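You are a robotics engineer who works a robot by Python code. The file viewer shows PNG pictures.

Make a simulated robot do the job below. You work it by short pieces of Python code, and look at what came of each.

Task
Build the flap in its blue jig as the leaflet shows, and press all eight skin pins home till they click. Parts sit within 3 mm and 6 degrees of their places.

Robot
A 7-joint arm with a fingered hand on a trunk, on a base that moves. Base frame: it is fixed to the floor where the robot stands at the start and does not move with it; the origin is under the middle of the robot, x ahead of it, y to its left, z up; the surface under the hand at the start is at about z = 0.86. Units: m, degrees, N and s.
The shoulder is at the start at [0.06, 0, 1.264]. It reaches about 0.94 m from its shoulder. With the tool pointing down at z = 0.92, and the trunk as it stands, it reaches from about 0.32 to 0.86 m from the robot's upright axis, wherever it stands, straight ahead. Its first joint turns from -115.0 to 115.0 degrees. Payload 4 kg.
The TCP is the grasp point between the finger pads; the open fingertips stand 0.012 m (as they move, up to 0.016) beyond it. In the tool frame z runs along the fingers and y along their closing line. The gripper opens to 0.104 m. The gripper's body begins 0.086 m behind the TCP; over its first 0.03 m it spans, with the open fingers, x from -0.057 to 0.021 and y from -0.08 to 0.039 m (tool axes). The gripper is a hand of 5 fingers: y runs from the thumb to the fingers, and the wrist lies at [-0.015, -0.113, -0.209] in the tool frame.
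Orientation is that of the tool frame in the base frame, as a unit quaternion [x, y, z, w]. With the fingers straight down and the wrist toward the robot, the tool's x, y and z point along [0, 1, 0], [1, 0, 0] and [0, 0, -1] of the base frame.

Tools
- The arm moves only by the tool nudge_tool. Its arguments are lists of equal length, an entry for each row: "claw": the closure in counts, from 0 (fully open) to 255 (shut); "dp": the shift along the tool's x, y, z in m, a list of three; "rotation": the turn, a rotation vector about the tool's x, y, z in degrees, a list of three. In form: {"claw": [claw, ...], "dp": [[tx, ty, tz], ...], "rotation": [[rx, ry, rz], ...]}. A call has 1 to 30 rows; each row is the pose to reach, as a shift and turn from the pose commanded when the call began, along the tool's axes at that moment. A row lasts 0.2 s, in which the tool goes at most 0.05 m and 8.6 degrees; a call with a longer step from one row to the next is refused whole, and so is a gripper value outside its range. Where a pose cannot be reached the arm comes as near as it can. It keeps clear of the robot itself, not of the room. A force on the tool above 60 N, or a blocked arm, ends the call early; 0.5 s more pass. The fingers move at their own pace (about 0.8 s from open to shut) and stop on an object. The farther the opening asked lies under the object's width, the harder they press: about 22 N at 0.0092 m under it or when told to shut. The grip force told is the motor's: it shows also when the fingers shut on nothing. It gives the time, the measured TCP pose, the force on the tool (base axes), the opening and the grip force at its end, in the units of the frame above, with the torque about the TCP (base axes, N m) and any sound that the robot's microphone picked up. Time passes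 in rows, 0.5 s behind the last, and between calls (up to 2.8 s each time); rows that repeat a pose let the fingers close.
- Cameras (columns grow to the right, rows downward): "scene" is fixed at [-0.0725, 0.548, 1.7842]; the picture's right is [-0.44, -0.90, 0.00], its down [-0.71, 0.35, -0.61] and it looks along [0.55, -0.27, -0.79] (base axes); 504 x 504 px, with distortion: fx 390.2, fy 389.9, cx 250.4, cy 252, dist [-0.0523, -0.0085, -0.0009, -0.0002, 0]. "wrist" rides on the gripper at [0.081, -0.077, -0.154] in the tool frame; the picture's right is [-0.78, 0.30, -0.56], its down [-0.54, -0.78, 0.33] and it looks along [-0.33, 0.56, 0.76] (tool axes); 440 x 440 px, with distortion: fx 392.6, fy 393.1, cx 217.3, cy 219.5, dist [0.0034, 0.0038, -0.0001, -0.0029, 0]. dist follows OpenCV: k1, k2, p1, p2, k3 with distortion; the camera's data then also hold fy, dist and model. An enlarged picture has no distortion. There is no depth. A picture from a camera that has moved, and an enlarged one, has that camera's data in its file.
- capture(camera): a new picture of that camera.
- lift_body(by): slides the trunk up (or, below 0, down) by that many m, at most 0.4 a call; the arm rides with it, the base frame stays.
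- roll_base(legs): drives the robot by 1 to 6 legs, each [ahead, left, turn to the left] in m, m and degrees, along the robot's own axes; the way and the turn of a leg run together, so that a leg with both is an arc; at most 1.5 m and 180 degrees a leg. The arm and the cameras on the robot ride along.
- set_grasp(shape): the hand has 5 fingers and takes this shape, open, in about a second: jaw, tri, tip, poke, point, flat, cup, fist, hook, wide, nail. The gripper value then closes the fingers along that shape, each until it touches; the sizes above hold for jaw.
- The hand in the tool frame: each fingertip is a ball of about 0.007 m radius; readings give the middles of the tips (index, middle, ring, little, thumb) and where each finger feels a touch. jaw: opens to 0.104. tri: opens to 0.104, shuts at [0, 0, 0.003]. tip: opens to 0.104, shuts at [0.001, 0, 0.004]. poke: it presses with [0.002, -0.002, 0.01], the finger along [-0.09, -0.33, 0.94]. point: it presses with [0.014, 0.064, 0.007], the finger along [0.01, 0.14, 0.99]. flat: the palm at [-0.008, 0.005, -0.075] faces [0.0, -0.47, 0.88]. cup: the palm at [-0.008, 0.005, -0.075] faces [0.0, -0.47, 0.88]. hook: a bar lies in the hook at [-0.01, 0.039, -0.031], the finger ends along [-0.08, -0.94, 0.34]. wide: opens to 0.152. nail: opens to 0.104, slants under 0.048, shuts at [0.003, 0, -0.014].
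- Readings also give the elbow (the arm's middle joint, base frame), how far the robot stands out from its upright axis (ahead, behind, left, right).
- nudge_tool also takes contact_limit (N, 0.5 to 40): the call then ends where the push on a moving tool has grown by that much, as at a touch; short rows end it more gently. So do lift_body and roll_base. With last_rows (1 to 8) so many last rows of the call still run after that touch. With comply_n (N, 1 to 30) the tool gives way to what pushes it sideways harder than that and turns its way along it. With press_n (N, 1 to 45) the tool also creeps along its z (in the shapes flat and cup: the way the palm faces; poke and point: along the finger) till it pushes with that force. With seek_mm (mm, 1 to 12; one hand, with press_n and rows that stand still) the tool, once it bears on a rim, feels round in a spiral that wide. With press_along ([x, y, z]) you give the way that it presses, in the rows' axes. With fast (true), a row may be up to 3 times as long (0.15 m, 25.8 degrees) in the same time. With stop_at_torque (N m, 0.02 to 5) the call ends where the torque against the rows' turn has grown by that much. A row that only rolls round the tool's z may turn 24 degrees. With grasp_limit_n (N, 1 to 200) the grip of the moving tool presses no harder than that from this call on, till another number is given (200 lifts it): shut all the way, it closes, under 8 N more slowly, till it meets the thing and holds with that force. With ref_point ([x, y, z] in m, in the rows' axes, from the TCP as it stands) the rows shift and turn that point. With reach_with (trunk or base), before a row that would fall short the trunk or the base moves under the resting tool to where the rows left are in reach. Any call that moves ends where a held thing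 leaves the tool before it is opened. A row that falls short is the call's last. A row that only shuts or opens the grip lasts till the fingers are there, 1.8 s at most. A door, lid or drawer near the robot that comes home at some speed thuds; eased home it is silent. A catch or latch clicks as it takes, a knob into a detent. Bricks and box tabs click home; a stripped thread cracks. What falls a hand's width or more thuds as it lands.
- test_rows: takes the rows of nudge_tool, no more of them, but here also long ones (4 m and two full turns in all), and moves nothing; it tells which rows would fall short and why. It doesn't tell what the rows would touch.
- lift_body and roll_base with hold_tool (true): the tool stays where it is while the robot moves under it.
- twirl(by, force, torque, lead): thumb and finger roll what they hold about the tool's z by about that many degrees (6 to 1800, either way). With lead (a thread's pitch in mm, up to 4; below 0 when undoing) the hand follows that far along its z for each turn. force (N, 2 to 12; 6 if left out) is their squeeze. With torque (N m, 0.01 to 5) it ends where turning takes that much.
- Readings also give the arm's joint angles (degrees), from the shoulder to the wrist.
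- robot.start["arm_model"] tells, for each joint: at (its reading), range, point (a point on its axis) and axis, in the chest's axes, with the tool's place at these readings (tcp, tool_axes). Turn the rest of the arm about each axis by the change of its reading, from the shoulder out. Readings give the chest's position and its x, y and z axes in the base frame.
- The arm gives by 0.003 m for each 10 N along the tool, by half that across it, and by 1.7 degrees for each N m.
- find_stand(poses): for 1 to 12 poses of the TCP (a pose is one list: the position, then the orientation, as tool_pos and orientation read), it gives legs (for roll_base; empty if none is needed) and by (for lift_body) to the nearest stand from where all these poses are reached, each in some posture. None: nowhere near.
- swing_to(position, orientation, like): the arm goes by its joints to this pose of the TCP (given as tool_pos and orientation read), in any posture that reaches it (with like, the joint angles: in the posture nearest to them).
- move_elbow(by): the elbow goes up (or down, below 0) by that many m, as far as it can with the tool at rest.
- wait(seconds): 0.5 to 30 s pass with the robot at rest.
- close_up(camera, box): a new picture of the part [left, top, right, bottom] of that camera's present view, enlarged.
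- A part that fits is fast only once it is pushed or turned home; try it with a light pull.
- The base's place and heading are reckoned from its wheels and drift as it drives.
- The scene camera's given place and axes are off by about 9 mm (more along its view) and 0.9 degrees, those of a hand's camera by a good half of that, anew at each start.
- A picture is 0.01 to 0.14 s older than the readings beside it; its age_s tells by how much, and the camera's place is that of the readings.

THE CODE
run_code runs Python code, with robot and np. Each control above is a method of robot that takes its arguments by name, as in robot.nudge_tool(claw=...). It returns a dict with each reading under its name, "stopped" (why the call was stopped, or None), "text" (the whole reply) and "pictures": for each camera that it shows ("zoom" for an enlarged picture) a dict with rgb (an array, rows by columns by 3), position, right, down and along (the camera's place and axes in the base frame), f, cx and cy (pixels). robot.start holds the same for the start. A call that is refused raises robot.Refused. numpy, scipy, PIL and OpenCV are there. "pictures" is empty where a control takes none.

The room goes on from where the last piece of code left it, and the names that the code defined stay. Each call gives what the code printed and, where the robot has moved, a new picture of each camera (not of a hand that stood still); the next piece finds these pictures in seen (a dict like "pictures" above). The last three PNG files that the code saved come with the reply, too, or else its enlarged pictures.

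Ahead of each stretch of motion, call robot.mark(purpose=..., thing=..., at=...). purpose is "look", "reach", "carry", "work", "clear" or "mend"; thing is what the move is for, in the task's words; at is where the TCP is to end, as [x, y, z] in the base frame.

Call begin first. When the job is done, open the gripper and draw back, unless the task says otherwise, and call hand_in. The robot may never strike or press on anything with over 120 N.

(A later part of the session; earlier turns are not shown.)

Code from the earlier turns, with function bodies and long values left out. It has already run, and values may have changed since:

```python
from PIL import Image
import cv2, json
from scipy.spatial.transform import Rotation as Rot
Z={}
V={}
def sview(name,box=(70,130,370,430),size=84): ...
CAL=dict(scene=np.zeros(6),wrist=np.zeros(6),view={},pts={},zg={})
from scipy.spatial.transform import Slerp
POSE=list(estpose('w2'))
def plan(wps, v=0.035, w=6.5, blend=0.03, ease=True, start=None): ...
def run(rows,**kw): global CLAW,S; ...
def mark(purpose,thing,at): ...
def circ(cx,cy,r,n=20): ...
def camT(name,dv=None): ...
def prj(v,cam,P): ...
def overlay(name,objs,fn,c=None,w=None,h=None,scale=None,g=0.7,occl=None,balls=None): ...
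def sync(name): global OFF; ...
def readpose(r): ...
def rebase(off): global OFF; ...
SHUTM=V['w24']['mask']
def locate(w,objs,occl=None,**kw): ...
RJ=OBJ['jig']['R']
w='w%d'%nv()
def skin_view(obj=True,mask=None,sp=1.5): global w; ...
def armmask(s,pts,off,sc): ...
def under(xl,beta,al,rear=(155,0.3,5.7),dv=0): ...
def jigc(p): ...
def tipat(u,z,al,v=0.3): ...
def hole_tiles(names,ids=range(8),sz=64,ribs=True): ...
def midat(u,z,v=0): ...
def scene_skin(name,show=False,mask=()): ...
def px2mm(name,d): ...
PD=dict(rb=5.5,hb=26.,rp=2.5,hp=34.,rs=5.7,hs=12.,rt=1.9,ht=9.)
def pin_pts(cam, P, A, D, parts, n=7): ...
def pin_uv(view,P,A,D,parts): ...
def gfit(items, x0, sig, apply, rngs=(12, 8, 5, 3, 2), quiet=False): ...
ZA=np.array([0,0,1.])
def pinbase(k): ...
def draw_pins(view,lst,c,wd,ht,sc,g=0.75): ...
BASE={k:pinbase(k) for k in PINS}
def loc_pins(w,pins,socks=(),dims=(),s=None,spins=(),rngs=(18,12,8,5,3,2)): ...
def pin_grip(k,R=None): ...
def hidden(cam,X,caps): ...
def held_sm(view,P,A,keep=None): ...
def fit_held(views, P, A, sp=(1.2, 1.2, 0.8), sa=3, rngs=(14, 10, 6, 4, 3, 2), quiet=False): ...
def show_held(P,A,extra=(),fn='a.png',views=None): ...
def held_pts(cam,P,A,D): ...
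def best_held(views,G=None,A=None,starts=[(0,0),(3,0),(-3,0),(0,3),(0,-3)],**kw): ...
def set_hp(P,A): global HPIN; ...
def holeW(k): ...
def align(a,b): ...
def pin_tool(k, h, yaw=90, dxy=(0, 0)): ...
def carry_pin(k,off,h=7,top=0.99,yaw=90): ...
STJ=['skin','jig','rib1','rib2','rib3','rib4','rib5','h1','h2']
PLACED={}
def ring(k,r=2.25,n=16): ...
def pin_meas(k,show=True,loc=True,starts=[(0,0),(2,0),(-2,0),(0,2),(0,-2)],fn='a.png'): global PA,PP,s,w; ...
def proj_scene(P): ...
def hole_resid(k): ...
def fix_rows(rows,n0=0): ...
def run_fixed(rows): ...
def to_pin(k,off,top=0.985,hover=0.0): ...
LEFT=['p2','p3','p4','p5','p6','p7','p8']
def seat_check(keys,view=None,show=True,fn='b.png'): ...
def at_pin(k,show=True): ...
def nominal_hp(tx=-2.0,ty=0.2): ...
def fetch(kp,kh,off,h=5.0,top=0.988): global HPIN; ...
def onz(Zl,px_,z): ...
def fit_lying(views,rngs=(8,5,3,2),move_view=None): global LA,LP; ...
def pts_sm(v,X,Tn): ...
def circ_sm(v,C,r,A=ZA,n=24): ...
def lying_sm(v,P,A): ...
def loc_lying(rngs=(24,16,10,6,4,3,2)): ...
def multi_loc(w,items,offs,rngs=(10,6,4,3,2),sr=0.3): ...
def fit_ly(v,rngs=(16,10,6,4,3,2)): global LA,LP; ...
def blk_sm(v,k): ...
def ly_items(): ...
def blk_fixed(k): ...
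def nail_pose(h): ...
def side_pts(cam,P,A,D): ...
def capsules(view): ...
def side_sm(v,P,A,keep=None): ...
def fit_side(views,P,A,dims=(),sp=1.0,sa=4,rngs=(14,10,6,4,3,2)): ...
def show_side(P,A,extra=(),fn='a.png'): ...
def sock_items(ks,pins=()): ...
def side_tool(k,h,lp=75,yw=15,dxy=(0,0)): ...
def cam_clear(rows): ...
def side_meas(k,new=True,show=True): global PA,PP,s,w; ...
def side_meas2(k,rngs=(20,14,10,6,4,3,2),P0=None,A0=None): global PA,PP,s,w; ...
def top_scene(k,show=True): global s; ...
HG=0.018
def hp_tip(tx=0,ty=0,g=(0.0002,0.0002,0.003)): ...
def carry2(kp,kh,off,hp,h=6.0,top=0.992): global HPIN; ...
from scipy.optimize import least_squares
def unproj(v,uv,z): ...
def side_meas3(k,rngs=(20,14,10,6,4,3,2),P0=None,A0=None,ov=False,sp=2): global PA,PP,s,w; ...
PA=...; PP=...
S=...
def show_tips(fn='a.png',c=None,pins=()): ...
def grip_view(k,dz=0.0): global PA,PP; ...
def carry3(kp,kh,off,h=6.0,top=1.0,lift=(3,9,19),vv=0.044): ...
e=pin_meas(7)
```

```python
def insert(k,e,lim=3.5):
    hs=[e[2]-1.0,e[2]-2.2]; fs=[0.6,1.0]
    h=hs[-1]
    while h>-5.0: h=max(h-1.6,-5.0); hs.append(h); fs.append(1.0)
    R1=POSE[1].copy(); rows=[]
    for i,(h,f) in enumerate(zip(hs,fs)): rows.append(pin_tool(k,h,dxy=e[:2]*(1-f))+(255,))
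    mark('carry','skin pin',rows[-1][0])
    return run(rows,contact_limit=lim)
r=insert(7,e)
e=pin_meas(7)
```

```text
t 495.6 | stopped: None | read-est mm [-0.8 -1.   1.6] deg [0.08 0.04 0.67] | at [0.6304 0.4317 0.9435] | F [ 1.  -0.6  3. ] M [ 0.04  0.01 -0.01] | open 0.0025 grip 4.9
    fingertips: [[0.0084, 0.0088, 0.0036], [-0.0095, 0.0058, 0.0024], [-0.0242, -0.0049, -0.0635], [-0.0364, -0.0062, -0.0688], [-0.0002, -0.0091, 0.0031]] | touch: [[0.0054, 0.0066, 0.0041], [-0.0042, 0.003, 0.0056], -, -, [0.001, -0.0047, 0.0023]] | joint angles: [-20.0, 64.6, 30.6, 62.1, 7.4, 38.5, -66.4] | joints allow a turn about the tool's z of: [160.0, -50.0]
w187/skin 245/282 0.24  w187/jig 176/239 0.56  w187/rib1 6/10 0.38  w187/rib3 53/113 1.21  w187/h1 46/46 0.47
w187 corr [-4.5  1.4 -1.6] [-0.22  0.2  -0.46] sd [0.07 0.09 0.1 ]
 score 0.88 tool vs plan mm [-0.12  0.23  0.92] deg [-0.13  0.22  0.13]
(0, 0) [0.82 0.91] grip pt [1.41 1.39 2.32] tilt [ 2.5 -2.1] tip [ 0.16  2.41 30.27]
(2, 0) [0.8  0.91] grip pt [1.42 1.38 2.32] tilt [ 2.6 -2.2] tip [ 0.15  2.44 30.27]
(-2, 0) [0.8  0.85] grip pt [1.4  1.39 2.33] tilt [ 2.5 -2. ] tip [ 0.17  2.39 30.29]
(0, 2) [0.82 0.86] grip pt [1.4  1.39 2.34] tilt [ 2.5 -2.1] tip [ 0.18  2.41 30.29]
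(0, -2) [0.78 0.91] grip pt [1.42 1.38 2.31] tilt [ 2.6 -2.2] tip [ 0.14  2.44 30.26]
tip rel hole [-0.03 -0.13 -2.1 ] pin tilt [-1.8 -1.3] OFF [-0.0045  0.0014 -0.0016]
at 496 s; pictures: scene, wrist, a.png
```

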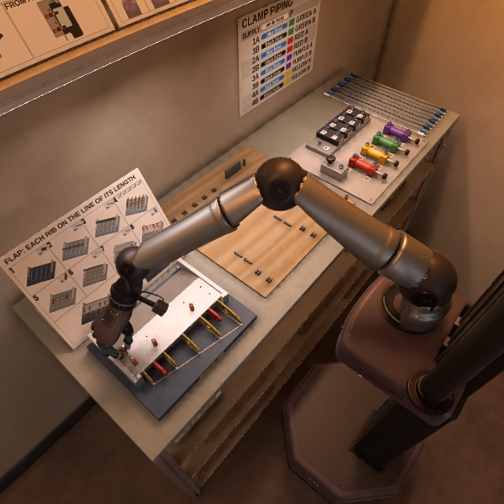

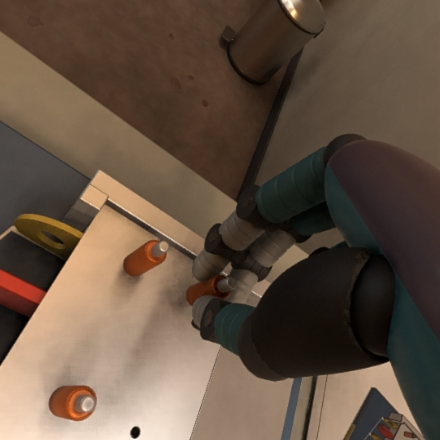

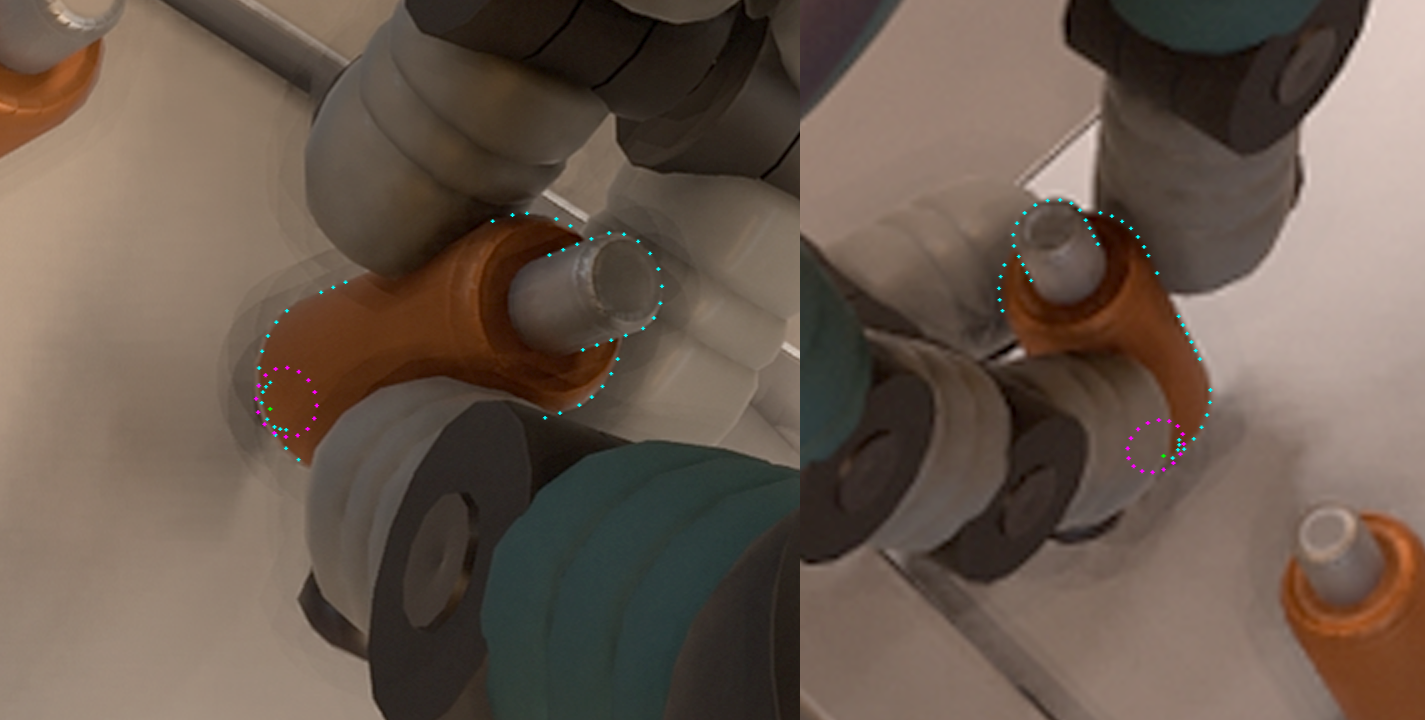

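```python
def press(k,e,total=13.5,gl=18,lim=20):
    p0,R1=POSE[0].copy(),POSE[1].copy(); g=RJ.T@(PP+PA*HG-holeW(k))*1000; print('pinch off axis',g.round(2))
    dzs=list(np.minimum(np.r_[0.3,1.2,np.arange(2.7,total+1.4,1.7)],total))
    rows=[(p0+RJ@np.r_[-0.8*g[:2]*min((i+1)/3,1),-dz]/1000,R1,255) for i,dz in enumerate(dzs)]
    mark('work','skin pin',p0-[0,0,0.008])
    r=run(rows,contact_limit=lim,grasp_limit_n=gl); return r
r=press(7,e)
e=pin_meas(7)
```

```text
pinch off axis [-0.91 -0.77 25.88]
t 498.1 | stopped: None | read-est mm [1.3 0.  3.6] deg [ 0.35 -0.09  0.43] | at [0.6301 0.4316 0.9324] | F [-2.3 -3.7 11.6] M [ 0.07  0.1  -0.01] | open 0.0022 grip 17.7
    fingertips: [[0.0088, 0.0029, 0.0015], [-0.0105, 0.0014, 0.0007], [-0.0252, -0.0036, -0.0652], [-0.0369, -0.0066, -0.0705], [-0.0014, -0.0003, -0.0003]] | touch: [[0.0061, 0.0061, 0.0049], [-0.0041, 0.0163, -0.008], -, -, [-0.0021, 0.0033, 0.0013]] | joint angles: [-20.0, 66.0, 30.7, 61.4, 7.3, 38.1, -66.9] | joints allow a turn about the tool's z of: [150.0, -50.0]
w188/skin 133/149 0.25  w188/jig 174/236 0.62  w188/rib1 2/6 0.34  w188/rib3 86/102 0.45  w188/h1 42/50 0.54
w188 corr [-5.2  1.7 -1.3] [-0.12  0.1  -0.37] sd [0.07 0.11 0.11]
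 score 0.9 tool vs plan mm [-1.21 -0.56  0.23] deg [ 0.28  0.02 -0.03]
(0, 0) [0.12 0.17] grip pt [1.41 1.02 2.42] tilt [ 3.1 -1.9] tip [-0.08  1.97 30.36]
(2, 0) [0.23 0.44] grip pt [1.48 1.21 2.37] tilt [ 3.4 -3.9] tip [-0.17  3.11 30.25]
(-2, 0) [0.28 0.  ] grip pt [1.43 1.74 2.2 ] tilt [3.5 1.2] tip [-0.26  1.17 30.15]
(0, 2) [0.24 0.71] grip pt [1.68 1.05 2.4 ] tilt [ 1.6 -1.6] tip [ 0.91  1.84 30.37]
(0, -2) [0.25 0.2 ] grip pt [1.28 0.95 2.42] tilt [ 4.6 -2.7] tip [-0.94  2.28 30.3 ]
tip rel hole [  0.04  -0.48 -11.81] pin tilt [-0.8 -1.1] OFF [-0.0052  0.0017 -0.0013]
at 498 s; pictures: scene, wrist, a.png
```

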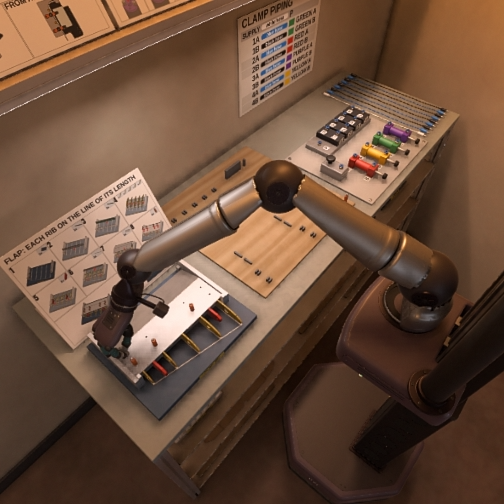

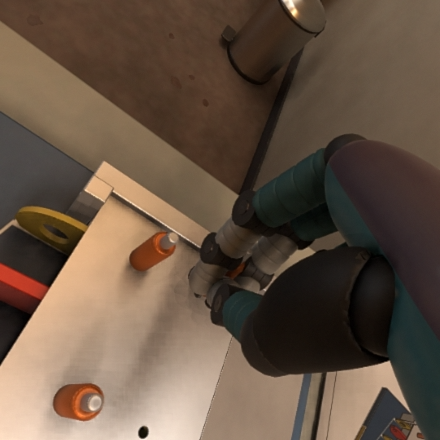

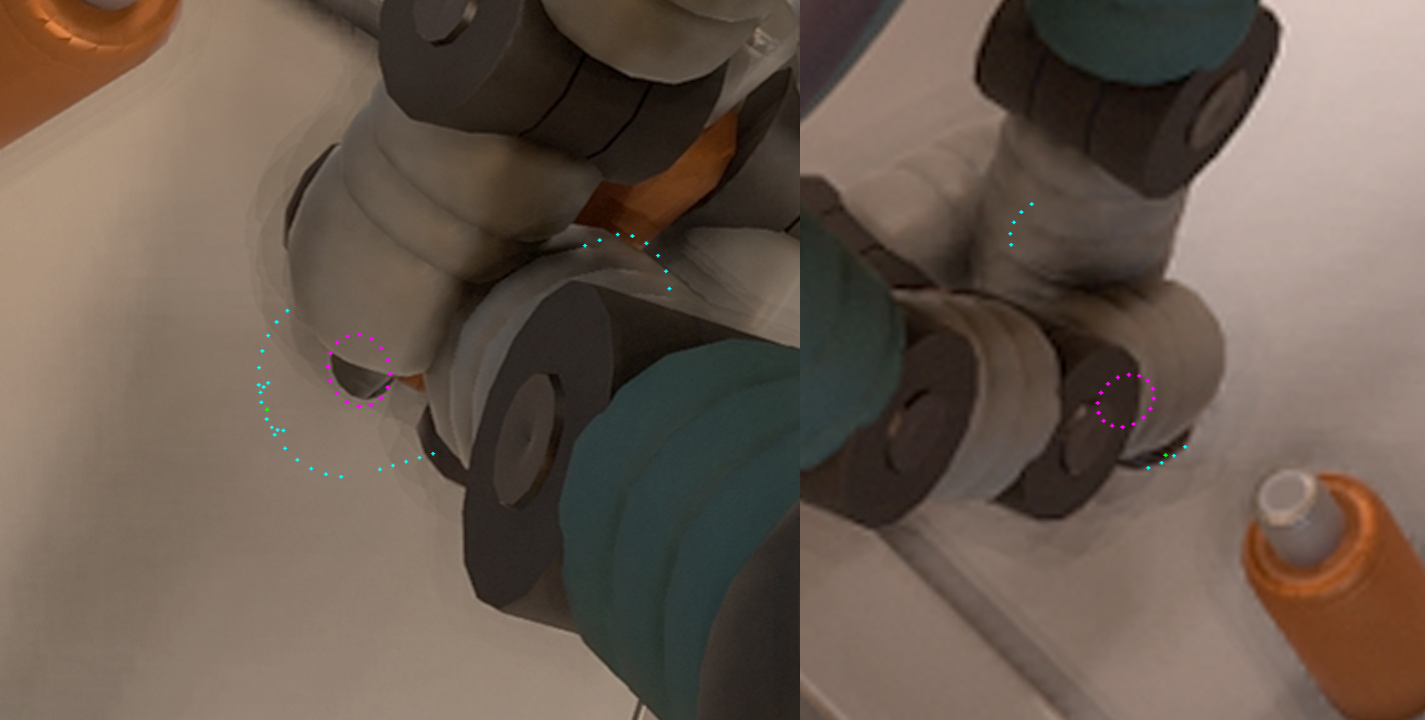

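```python
z=robot.close_up(camera='wrist',box=[175,215,295,335])['pictures']['zoom']['rgb']
g=(255*(z/255.)**0.65).astype(np.uint8); Image.fromarray(g).resize((1000,1000),Image.LANCZOS).save('a.png')
z=robot.close_up(camera='scene',box=[85,325,145,385])['pictures']['zoom']['rgb']
g=(255*(z/255.)**0.65).astype(np.uint8); Image.fromarray(g).resize((1000,1000),Image.LANCZOS).save('b.png')
print(S['text'][:700])
```

```text
clock: 498.1
tool_pos: [0.3894, 0.6617, 0.9377]
orientation: [-0.225, 0.974, -0.005, -0.007]
force: [-0.5, -4.3, 11.6]
torque: [0.02, 0.12, -0.01]
opening: 0.0022
grip_force: 17.7
shape: tri
fingertips: [[0.0088, 0.0029, 0.0015], [-0.0105, 0.0014, 0.0007], [-0.0252, -0.0036, -0.0652], [-0.0369, -0.0066, -0.0705], [-0.0014, -0.0003, -0.0003]]
touch: [[0.0061, 0.0061, 0.0049], [-0.0041, 0.0163, -0.008], -, -, [-0.0021, 0.0033, 0.0013]]
joint angles: [-20.0, 66.0, 30.7, 61.4, 7.3, 38.1, -66.9]
elbow: [0.3817, 0.2747, 1.3238]
joints allow a turn about the tool's z of: [150.0, -50.0]
trunk travel left (down, up): [-0.761, 0.229]
robot x, y, heading: [0.1032, 0.0177, 25.2]
stands out: [0.61, 0.276
at 498 s; pictures: a.png, b.png
```

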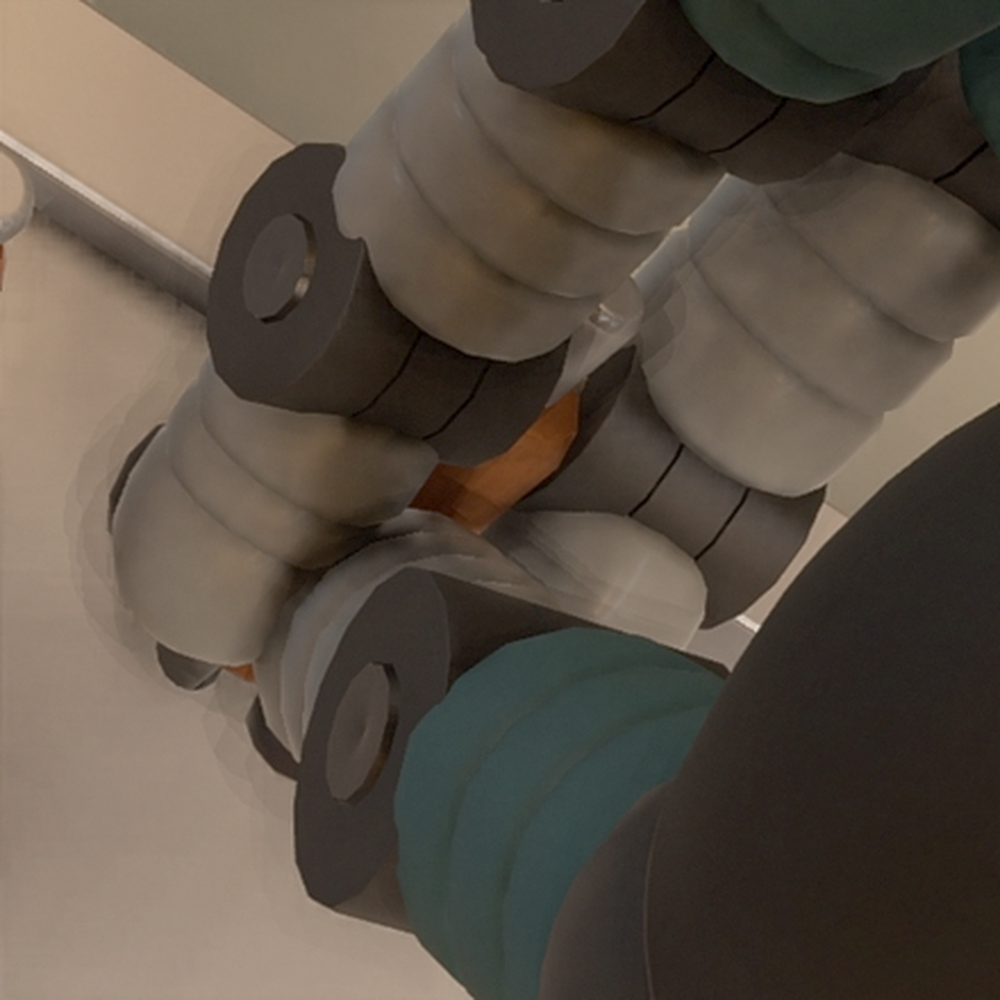

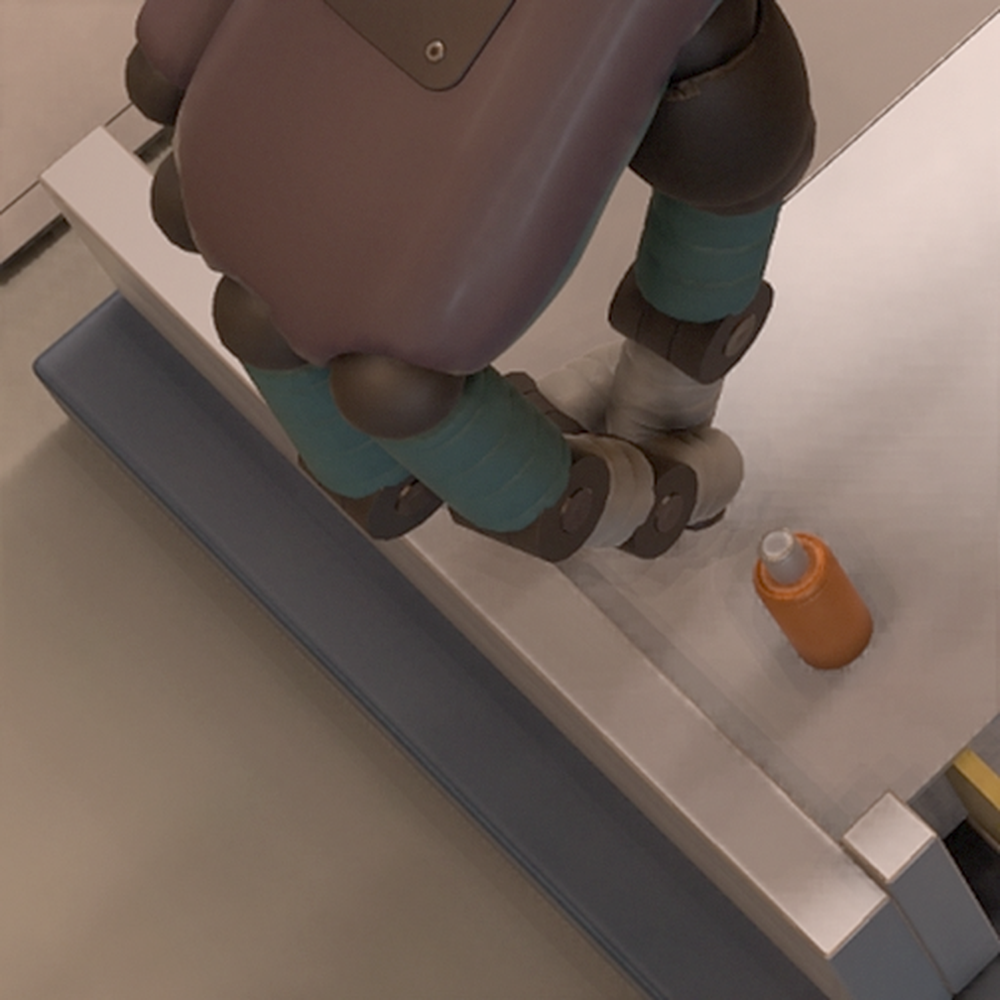

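```python
skin_view(mask=SHUTM+[[(700,1100),(1000,1050),(1000,1300),(720,1260)]]); wv=w
CAL['view'][w]=CAL['view']['w188'].copy() if 'w188' in CAL['view'] else CAL['view'][w]
H0=holeW(7); print('hole in tool',(POSE[1].T@(H0-POSE[0])*1000).round(2))
uvt=np.array([175+612*0.12,215+308*0.12])*4; print(V[w]['rgb'].shape)
ims=[]
for L in (0.040,):
    sol=least_squares(lambda a:prj(V[w],camT(w),(H0+L*Rot.from_rotvec([a[0],a[1],0]).apply(ZA))[None])[0][0]-uvt,[-0.4,0]); A=Rot.from_rotvec([*sol.x,0]).apply(ZA); print(A,np.degrees(np.arccos(A[2])),sol.fun)
    P=H0+A*(L-0.033)
    im=overlay(w,[],None,P+A*0.013,400,400,2.6,g=0.55); off=Z['last']['off']
    X,_=held_pts(camT(w),P,A,PD)
    for p in prj(V[w],camT(w),np.vstack([X,ring(7)]))[0]*2.6+off: cv2.circle(im,tuple(np.round(p*16).astype(int).tolist()),24,(0,255,255),-1,cv2.LINE_AA,4)
    ims.append(im)
Image.fromarray(np.hstack(ims)).save('a.png')
```

```text
hole in tool [ 1.12  2.22 18.56]
(1759, 1758, 3)
[-0.0011  0.3377  0.9412] 19.737617484003714 [-0.  0.]
at 498 s; pictures: a.png
```

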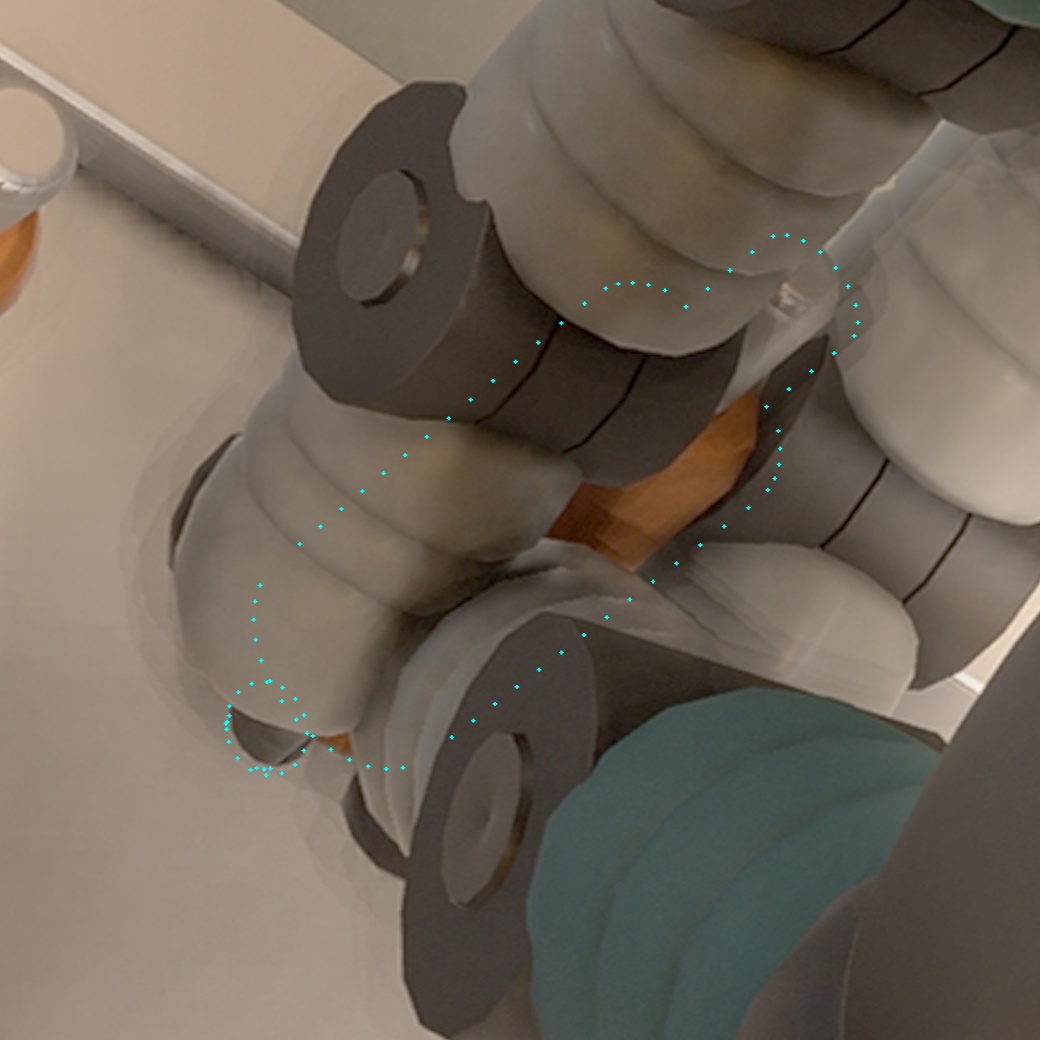

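```python
p0,R1=POSE[0].copy(),POSE[1].copy()
mark('mend','skin pin',p0+[0,-0.006,0])
rows=[(p0+np.array([0,-dv,0])/1000,R1,255) for dv in (1,2.2,3.5,4.8,6)]
r=run(rows,contact_limit=6)
def lean_pics(k):
    z=robot.close_up(camera='wrist',box=[165,205,295,335])['pictures']['zoom']['rgb']
    a=cv2.resize((255*(z/255.)**0.65).astype(np.uint8),(760,760),interpolation=cv2.INTER_CUBIC); cs=proj_scene(holeW(k)+[0,0,0.02])
    z=robot.close_up(camera='scene',box=[int(cs[0])-22,int(cs[1])-22,int(cs[0])+22,int(cs[1])+22])['pictures']['zoom']['rgb']
    b=cv2.resize((255*(z/255.)**0.65).astype(np.uint8),(760,760),interpolation=cv2.INTER_CUBIC); Image.fromarray(np.hstack([a,b])).save('a.png')
lean_pics(7)
```

```text
t 499.5 | stopped: None | read-est mm [ 0.2  0.5 -3.8] deg [ 0.04 -0.23  0.46] | at [0.6303 0.425  0.9363] | F [ 0.1 -1.4  4.7] M [0.02 0.04 0.01] | open 0.0014 grip 17.8
    fingertips: [[0.0094, 0.0011, 0.0024], [-0.0105, 0.0014, 0.0007], [-0.0252, -0.0036, -0.0652], [-0.0369, -0.0066, -0.0705], [0.0002, 0.0021, -0.001]] | touch: [[0.0067, 0.015, -0.0113], [-0.0035, 0.0155, -0.0082], -, -, -] | joint angles: [-19.3, 65.9, 30.9, 62.5, 7.3, 37.4, -67.5] | joints allow a turn about the tool's z of: [160.0, -50.0]
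at 500 s; pictures: scene, wrist, a.png
```

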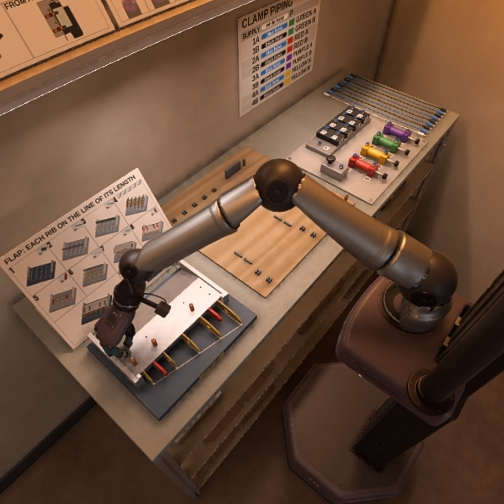

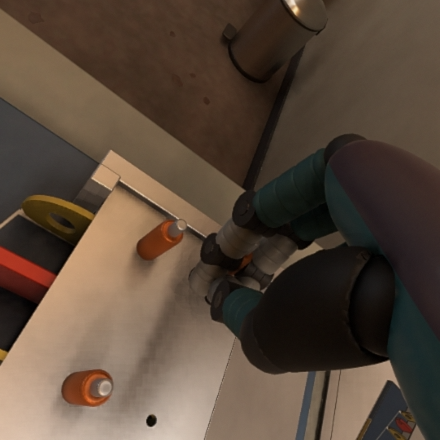

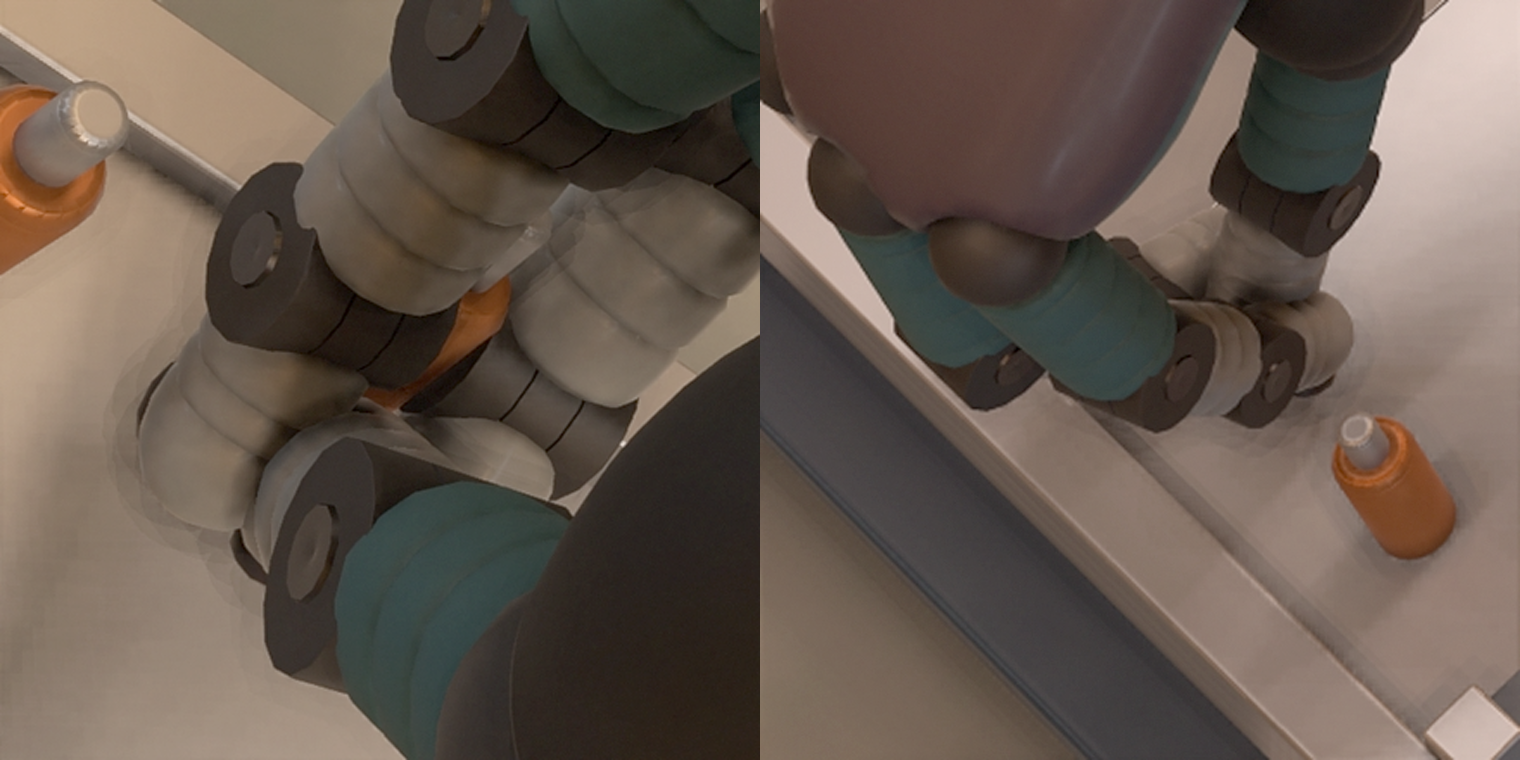

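```python
def loc_jig():
    global w
    POSE[:]=[readpose(S)[0],POSE[1]]
    skin_view(mask=SHUTM+[[(700,1100),(1000,1050),(1000,1300),(720,1260)]]); cam=camT(w)
    for q in PLACED.values():
        uv,d=prj(V[w],cam,np.array([q,q+ZA*0.034]))
        if (d>0.02).all():
            pts=np.vstack([circ(uv[i,0],uv[i,1],V[w]['f']*0.009/d[i]) for i in (0,1)]).astype(np.float32); V[w]['mask']=V[w]['mask']+[[tuple(x) for x in cv2.convexHull(pts)[:,0]]]
    locate(w,STJ,sp=1.5,sr=0.3); sync(w); V[w]['mask']=[]
loc_jig(); print('hole in tool',(POSE[1].T@(H0-POSE[0])*1000).round(2))
def lean_overlay(cands,wd=300,sc=2.5):
    ims=[]
    for (tu,tv,dep) in cands:
        A=np.array([np.tan(np.radians(tu)),np.tan(np.radians(tv)),1]); A/=np.linalg.norm(A); P=H0+A*(0.010-dep/1000)
        im=overlay(w,[],None,H0+np.array([0,0.006,0.022]),wd,wd,sc,g=0.55); off=Z['last']['off']; X,_=held_pts(camT(w),P,A,PD)
        for p in prj(V[w],camT(w),np.vstack([X,ring(7)]))[0]*sc+off: cv2.circle(im,tuple(np.round(p*16).astype(int).tolist()),22,(0,255,255),-1,cv2.LINE_AA,4)
        ims.append(im)
    Image.fromarray(np.hstack(ims)).save('a.png')
lean_overlay([(0,18,3.5),(0,12,3.5)])
```

```text
w190/skin 127/149 0.25  w190/jig 181/221 0.84  w190/rib1 4/12 1.04  w190/rib3 82/95 0.43  w190/h1 47/59 0.53
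w190 corr [-4.5  2.6 -1.9] [-0.07  0.21 -0.41] sd [0.07 0.12 0.12]
 score 0.93 tool vs plan mm [ 0.14  0.88 -0.38] deg [-0.04 -0.02  0.01]
hole in tool [ 1.56  6.8  14.4 ]
at 500 s; pictures: a.png
```

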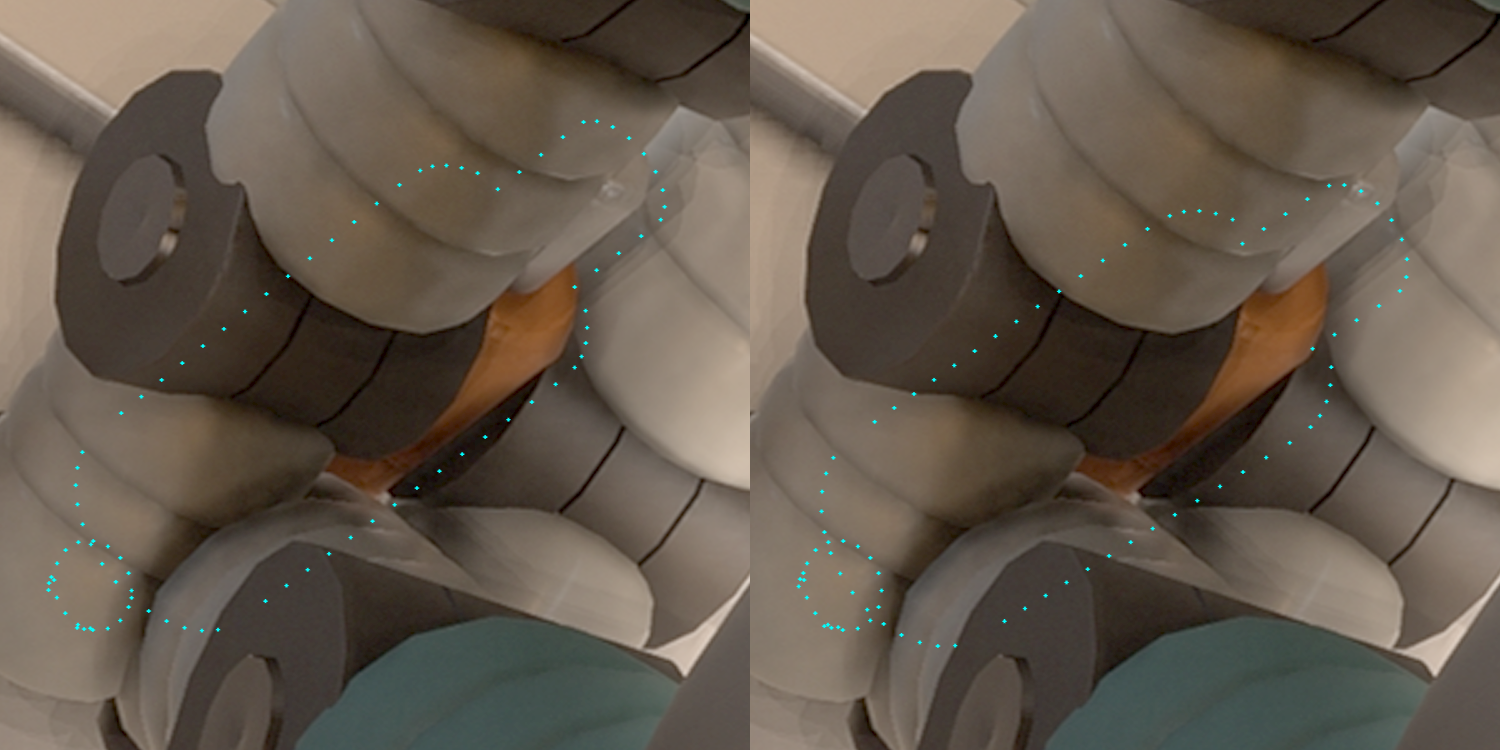

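```python
p0,R1=POSE[0].copy(),POSE[1].copy()
mark('mend','skin pin',p0+[0,-0.012,0.002])
rows=[(p0+np.array([du,-dv,dz])/1000,R1,255) for du,dv,dz in ((0,1.3,0),(0,2.8,0.2),(0.2,4.5,0.5),(0.5,6.5,0.8),(0.8,9,1.2),(1.0,12,1.8))]
r=run(rows,contact_limit=6,grasp_limit_n=5)
lean_pics(7)
```

```text
t 500.9 | stopped: stopped in row 5: the held thing left the tool; the commanded pose is now the measured one | read-est mm [0. 0. 0.] deg [0. 0. 0.] | at [0.6318 0.4231 0.9328] | F [-0.1 -0.7  1.2] M [-0.01  0.02 -0.03] | open 0.0 grip 5.7
    fingertips: [[0.0079, 0.0037, 0.0028], [-0.0103, 0.0014, 0.0032], [-0.0252, -0.0036, -0.0652], [-0.0369, -0.0066, -0.0705], [-0.0007, -0.0002, 0.0009]] | touch: [[0.0071, 0.0152, -0.0135], [-0.0038, 0.0174, -0.008], -, -, -] | joint angles: [-18.8, 65.6, 31.0, 63.0, 7.2, 37.4, -67.7] | joints allow a turn about the tool's z of: [160.0, -50.0] | stopped in row 5: the held thing left the tool; the commanded pose is now the measured one
at 501 s; pictures: scene, wrist, a.png
```

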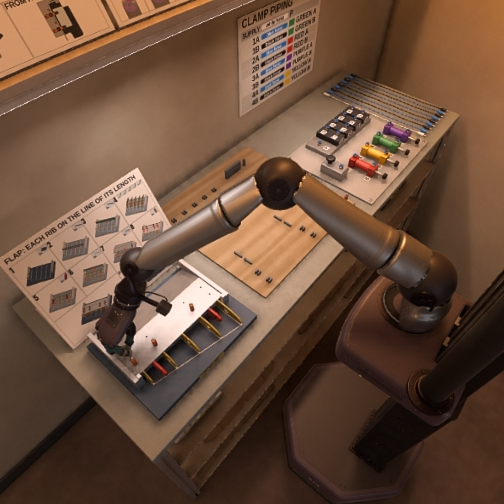

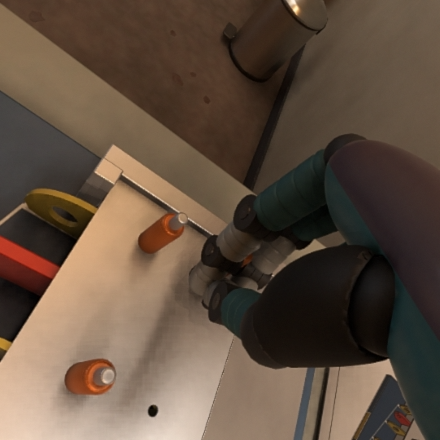

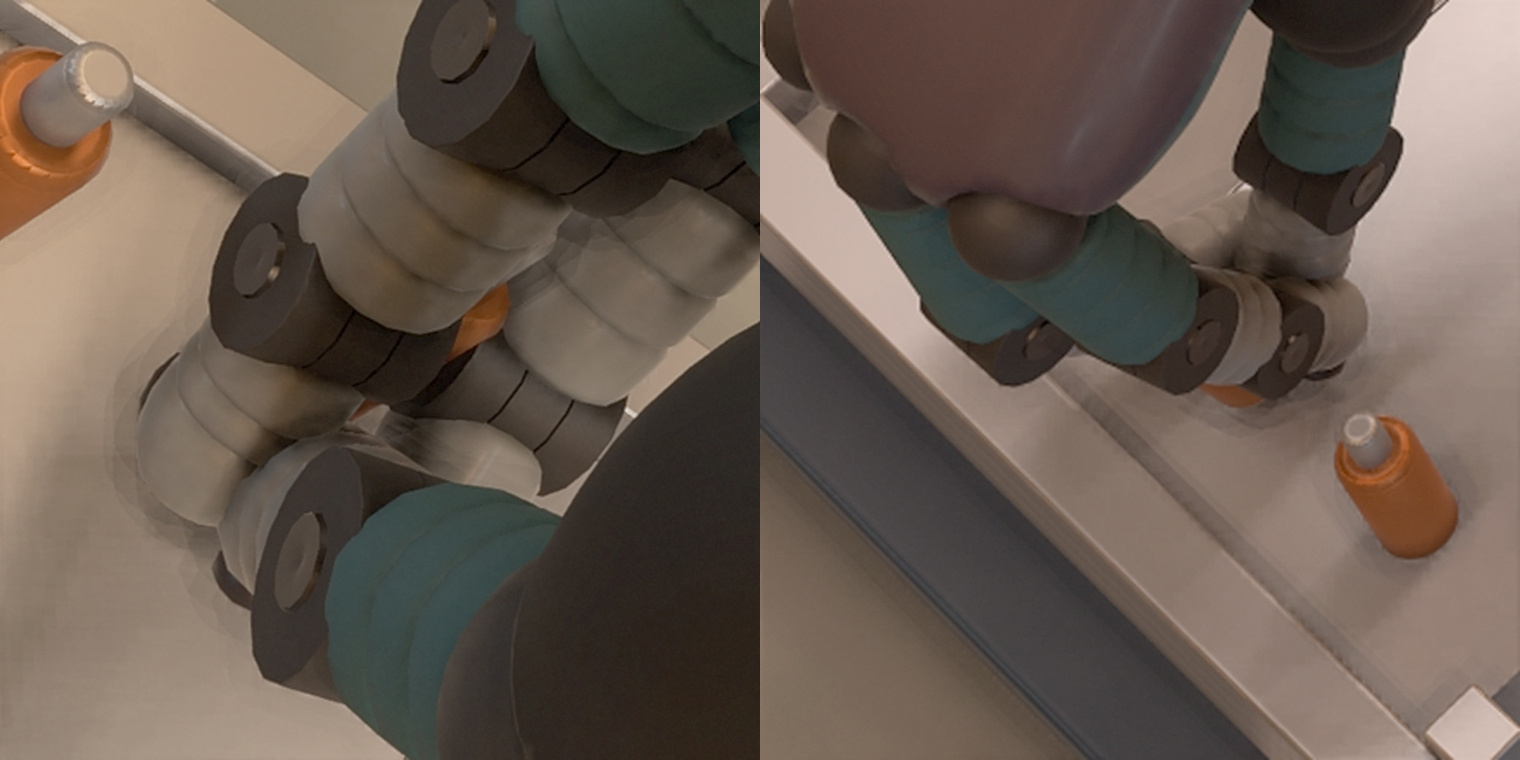

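```python
p0,R1=POSE[0].copy(),POSE[1].copy()
rows=[(p0+np.array([du,-dv,dz])/1000,R1,255) for du,dv,dz in ((0,1.3,0),(0.1,2.8,0.1),(0.3,4.5,0.3),(0.5,6.5,0.6),(0.8,8.5,1.0),(1.0,11,1.5))]
r=run(rows,contact_limit=6)
lean_pics(7)
```

```text
t 502.5 | stopped: None | read-est mm [-1.7  1.8 -0.7] deg [-0.   -0.   -0.11] | at [0.6328 0.4121 0.9343] | F [0.6 2.4 0.5] M [ 0.02 -0.01 -0.03] | open 0.0 grip 5.4
    fingertips: [[0.009, 0.0045, 0.0039], [-0.0087, 0.002, 0.0048], [-0.0243, -0.0044, -0.0643], [-0.037, -0.0062, -0.0703], [0.0, 0.0005, 0.0012]] | touch: [[0.0067, 0.0142, -0.0128], [-0.0024, 0.0181, -0.0078], -, -, -] | joint angles: [-17.4, 64.8, 31.4, 64.7, 7.3, 37.0, -68.6] | joints allow a turn about the tool's z of: [160.0, -50.0]
at 502 s; pictures: scene, wrist, a.png
```

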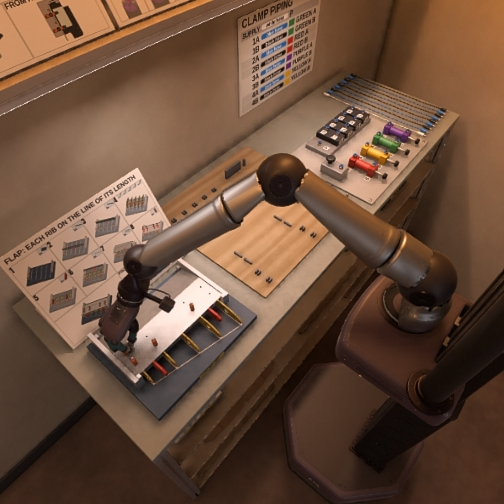

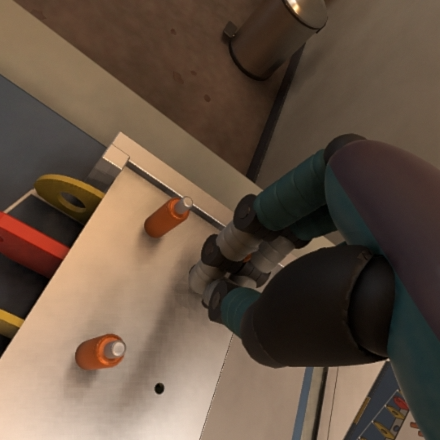

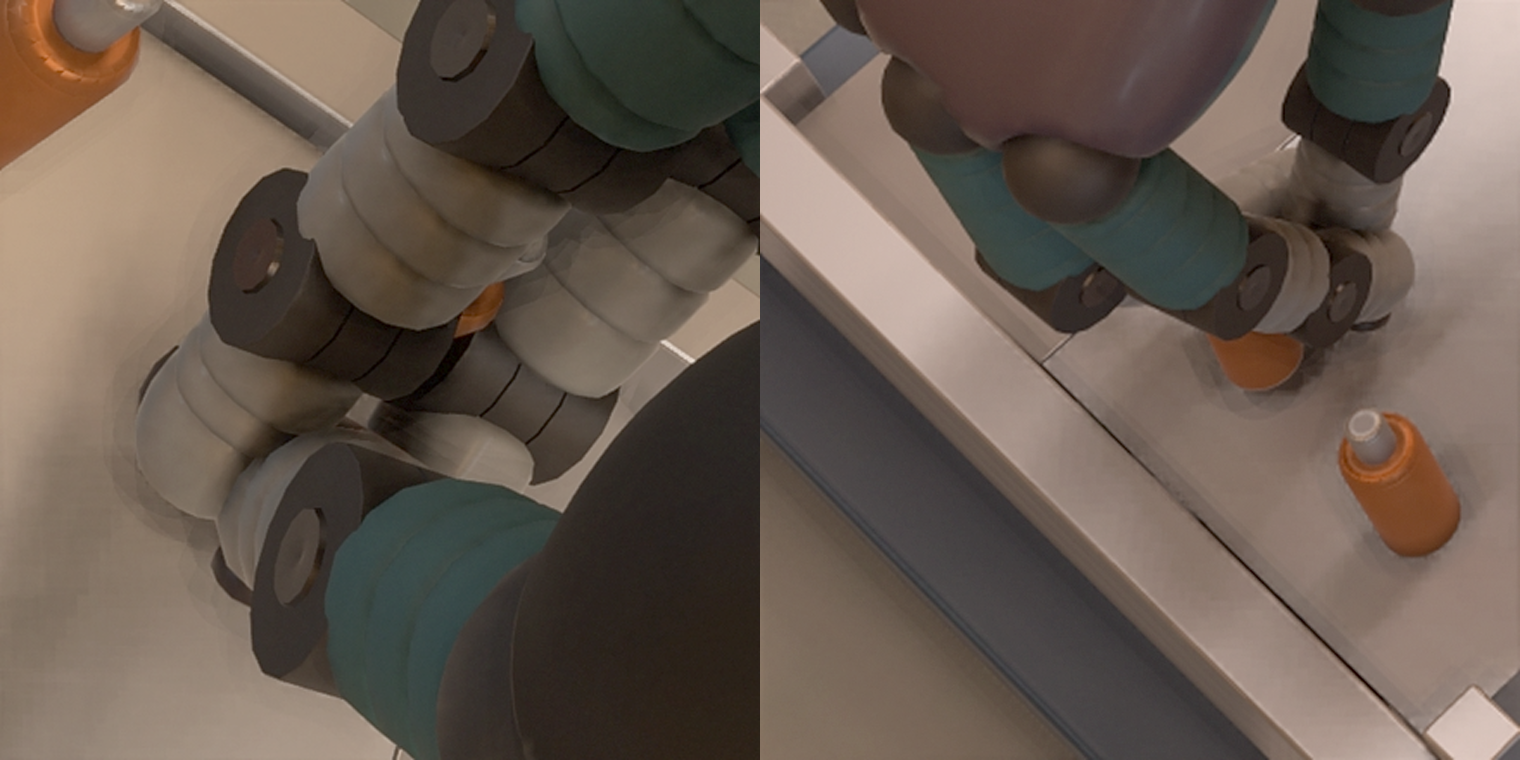

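```python
POSE[:]=[readpose(S)[0],POSE[1]]
skin_view(mask=SHUTM+[[(700,1100),(1000,1050),(1000,1300),(720,1260)]]); cam=camT(w)
locate(w,['jig'],sp=1.5,sr=0.3); sync(w); V[w]['mask']=[]
print('hole in tool',(POSE[1].T@(H0-POSE[0])*1000).round(2))
s='s'+w[1:]; sview(s,(95,330,155,390),size=60); V[s]['mask']=[]
ims=[]
for (tu,tv,dep) in ((0,0,4),(0,-4,5)):
    A=np.array([np.tan(np.radians(tu)),np.tan(np.radians(tv)),1]); A/=np.linalg.norm(A); P=H0+[0,-0.0007,0]+A*(0.010-dep/1000)
    ims.append(draw_pins(s,[(P,A,'bpu'),(holeW(3)+[0,-0.0007,0],RJ[:,2],'bpu')],(H0+holeW(3))/2+[0,0,0.015],150,150,5))
Image.fromarray(np.hstack(ims)).save('b.png')
lean_overlay([(0,0,4),(0,-4,5)])
```

```text
w191/jig 185/646 0.32
w191 corr [-3.7  1.9 -1.8] [-0.08  0.21 -0.16] sd [0.21 0.37 0.34]
 score 0.39 tool vs plan mm [ 0.94 -0.73  0.41] deg [-0.04  0.17 -0.33]
hole in tool [ 2.82 20.13 16.08]
at 502 s; pictures: b.png, a.png
```

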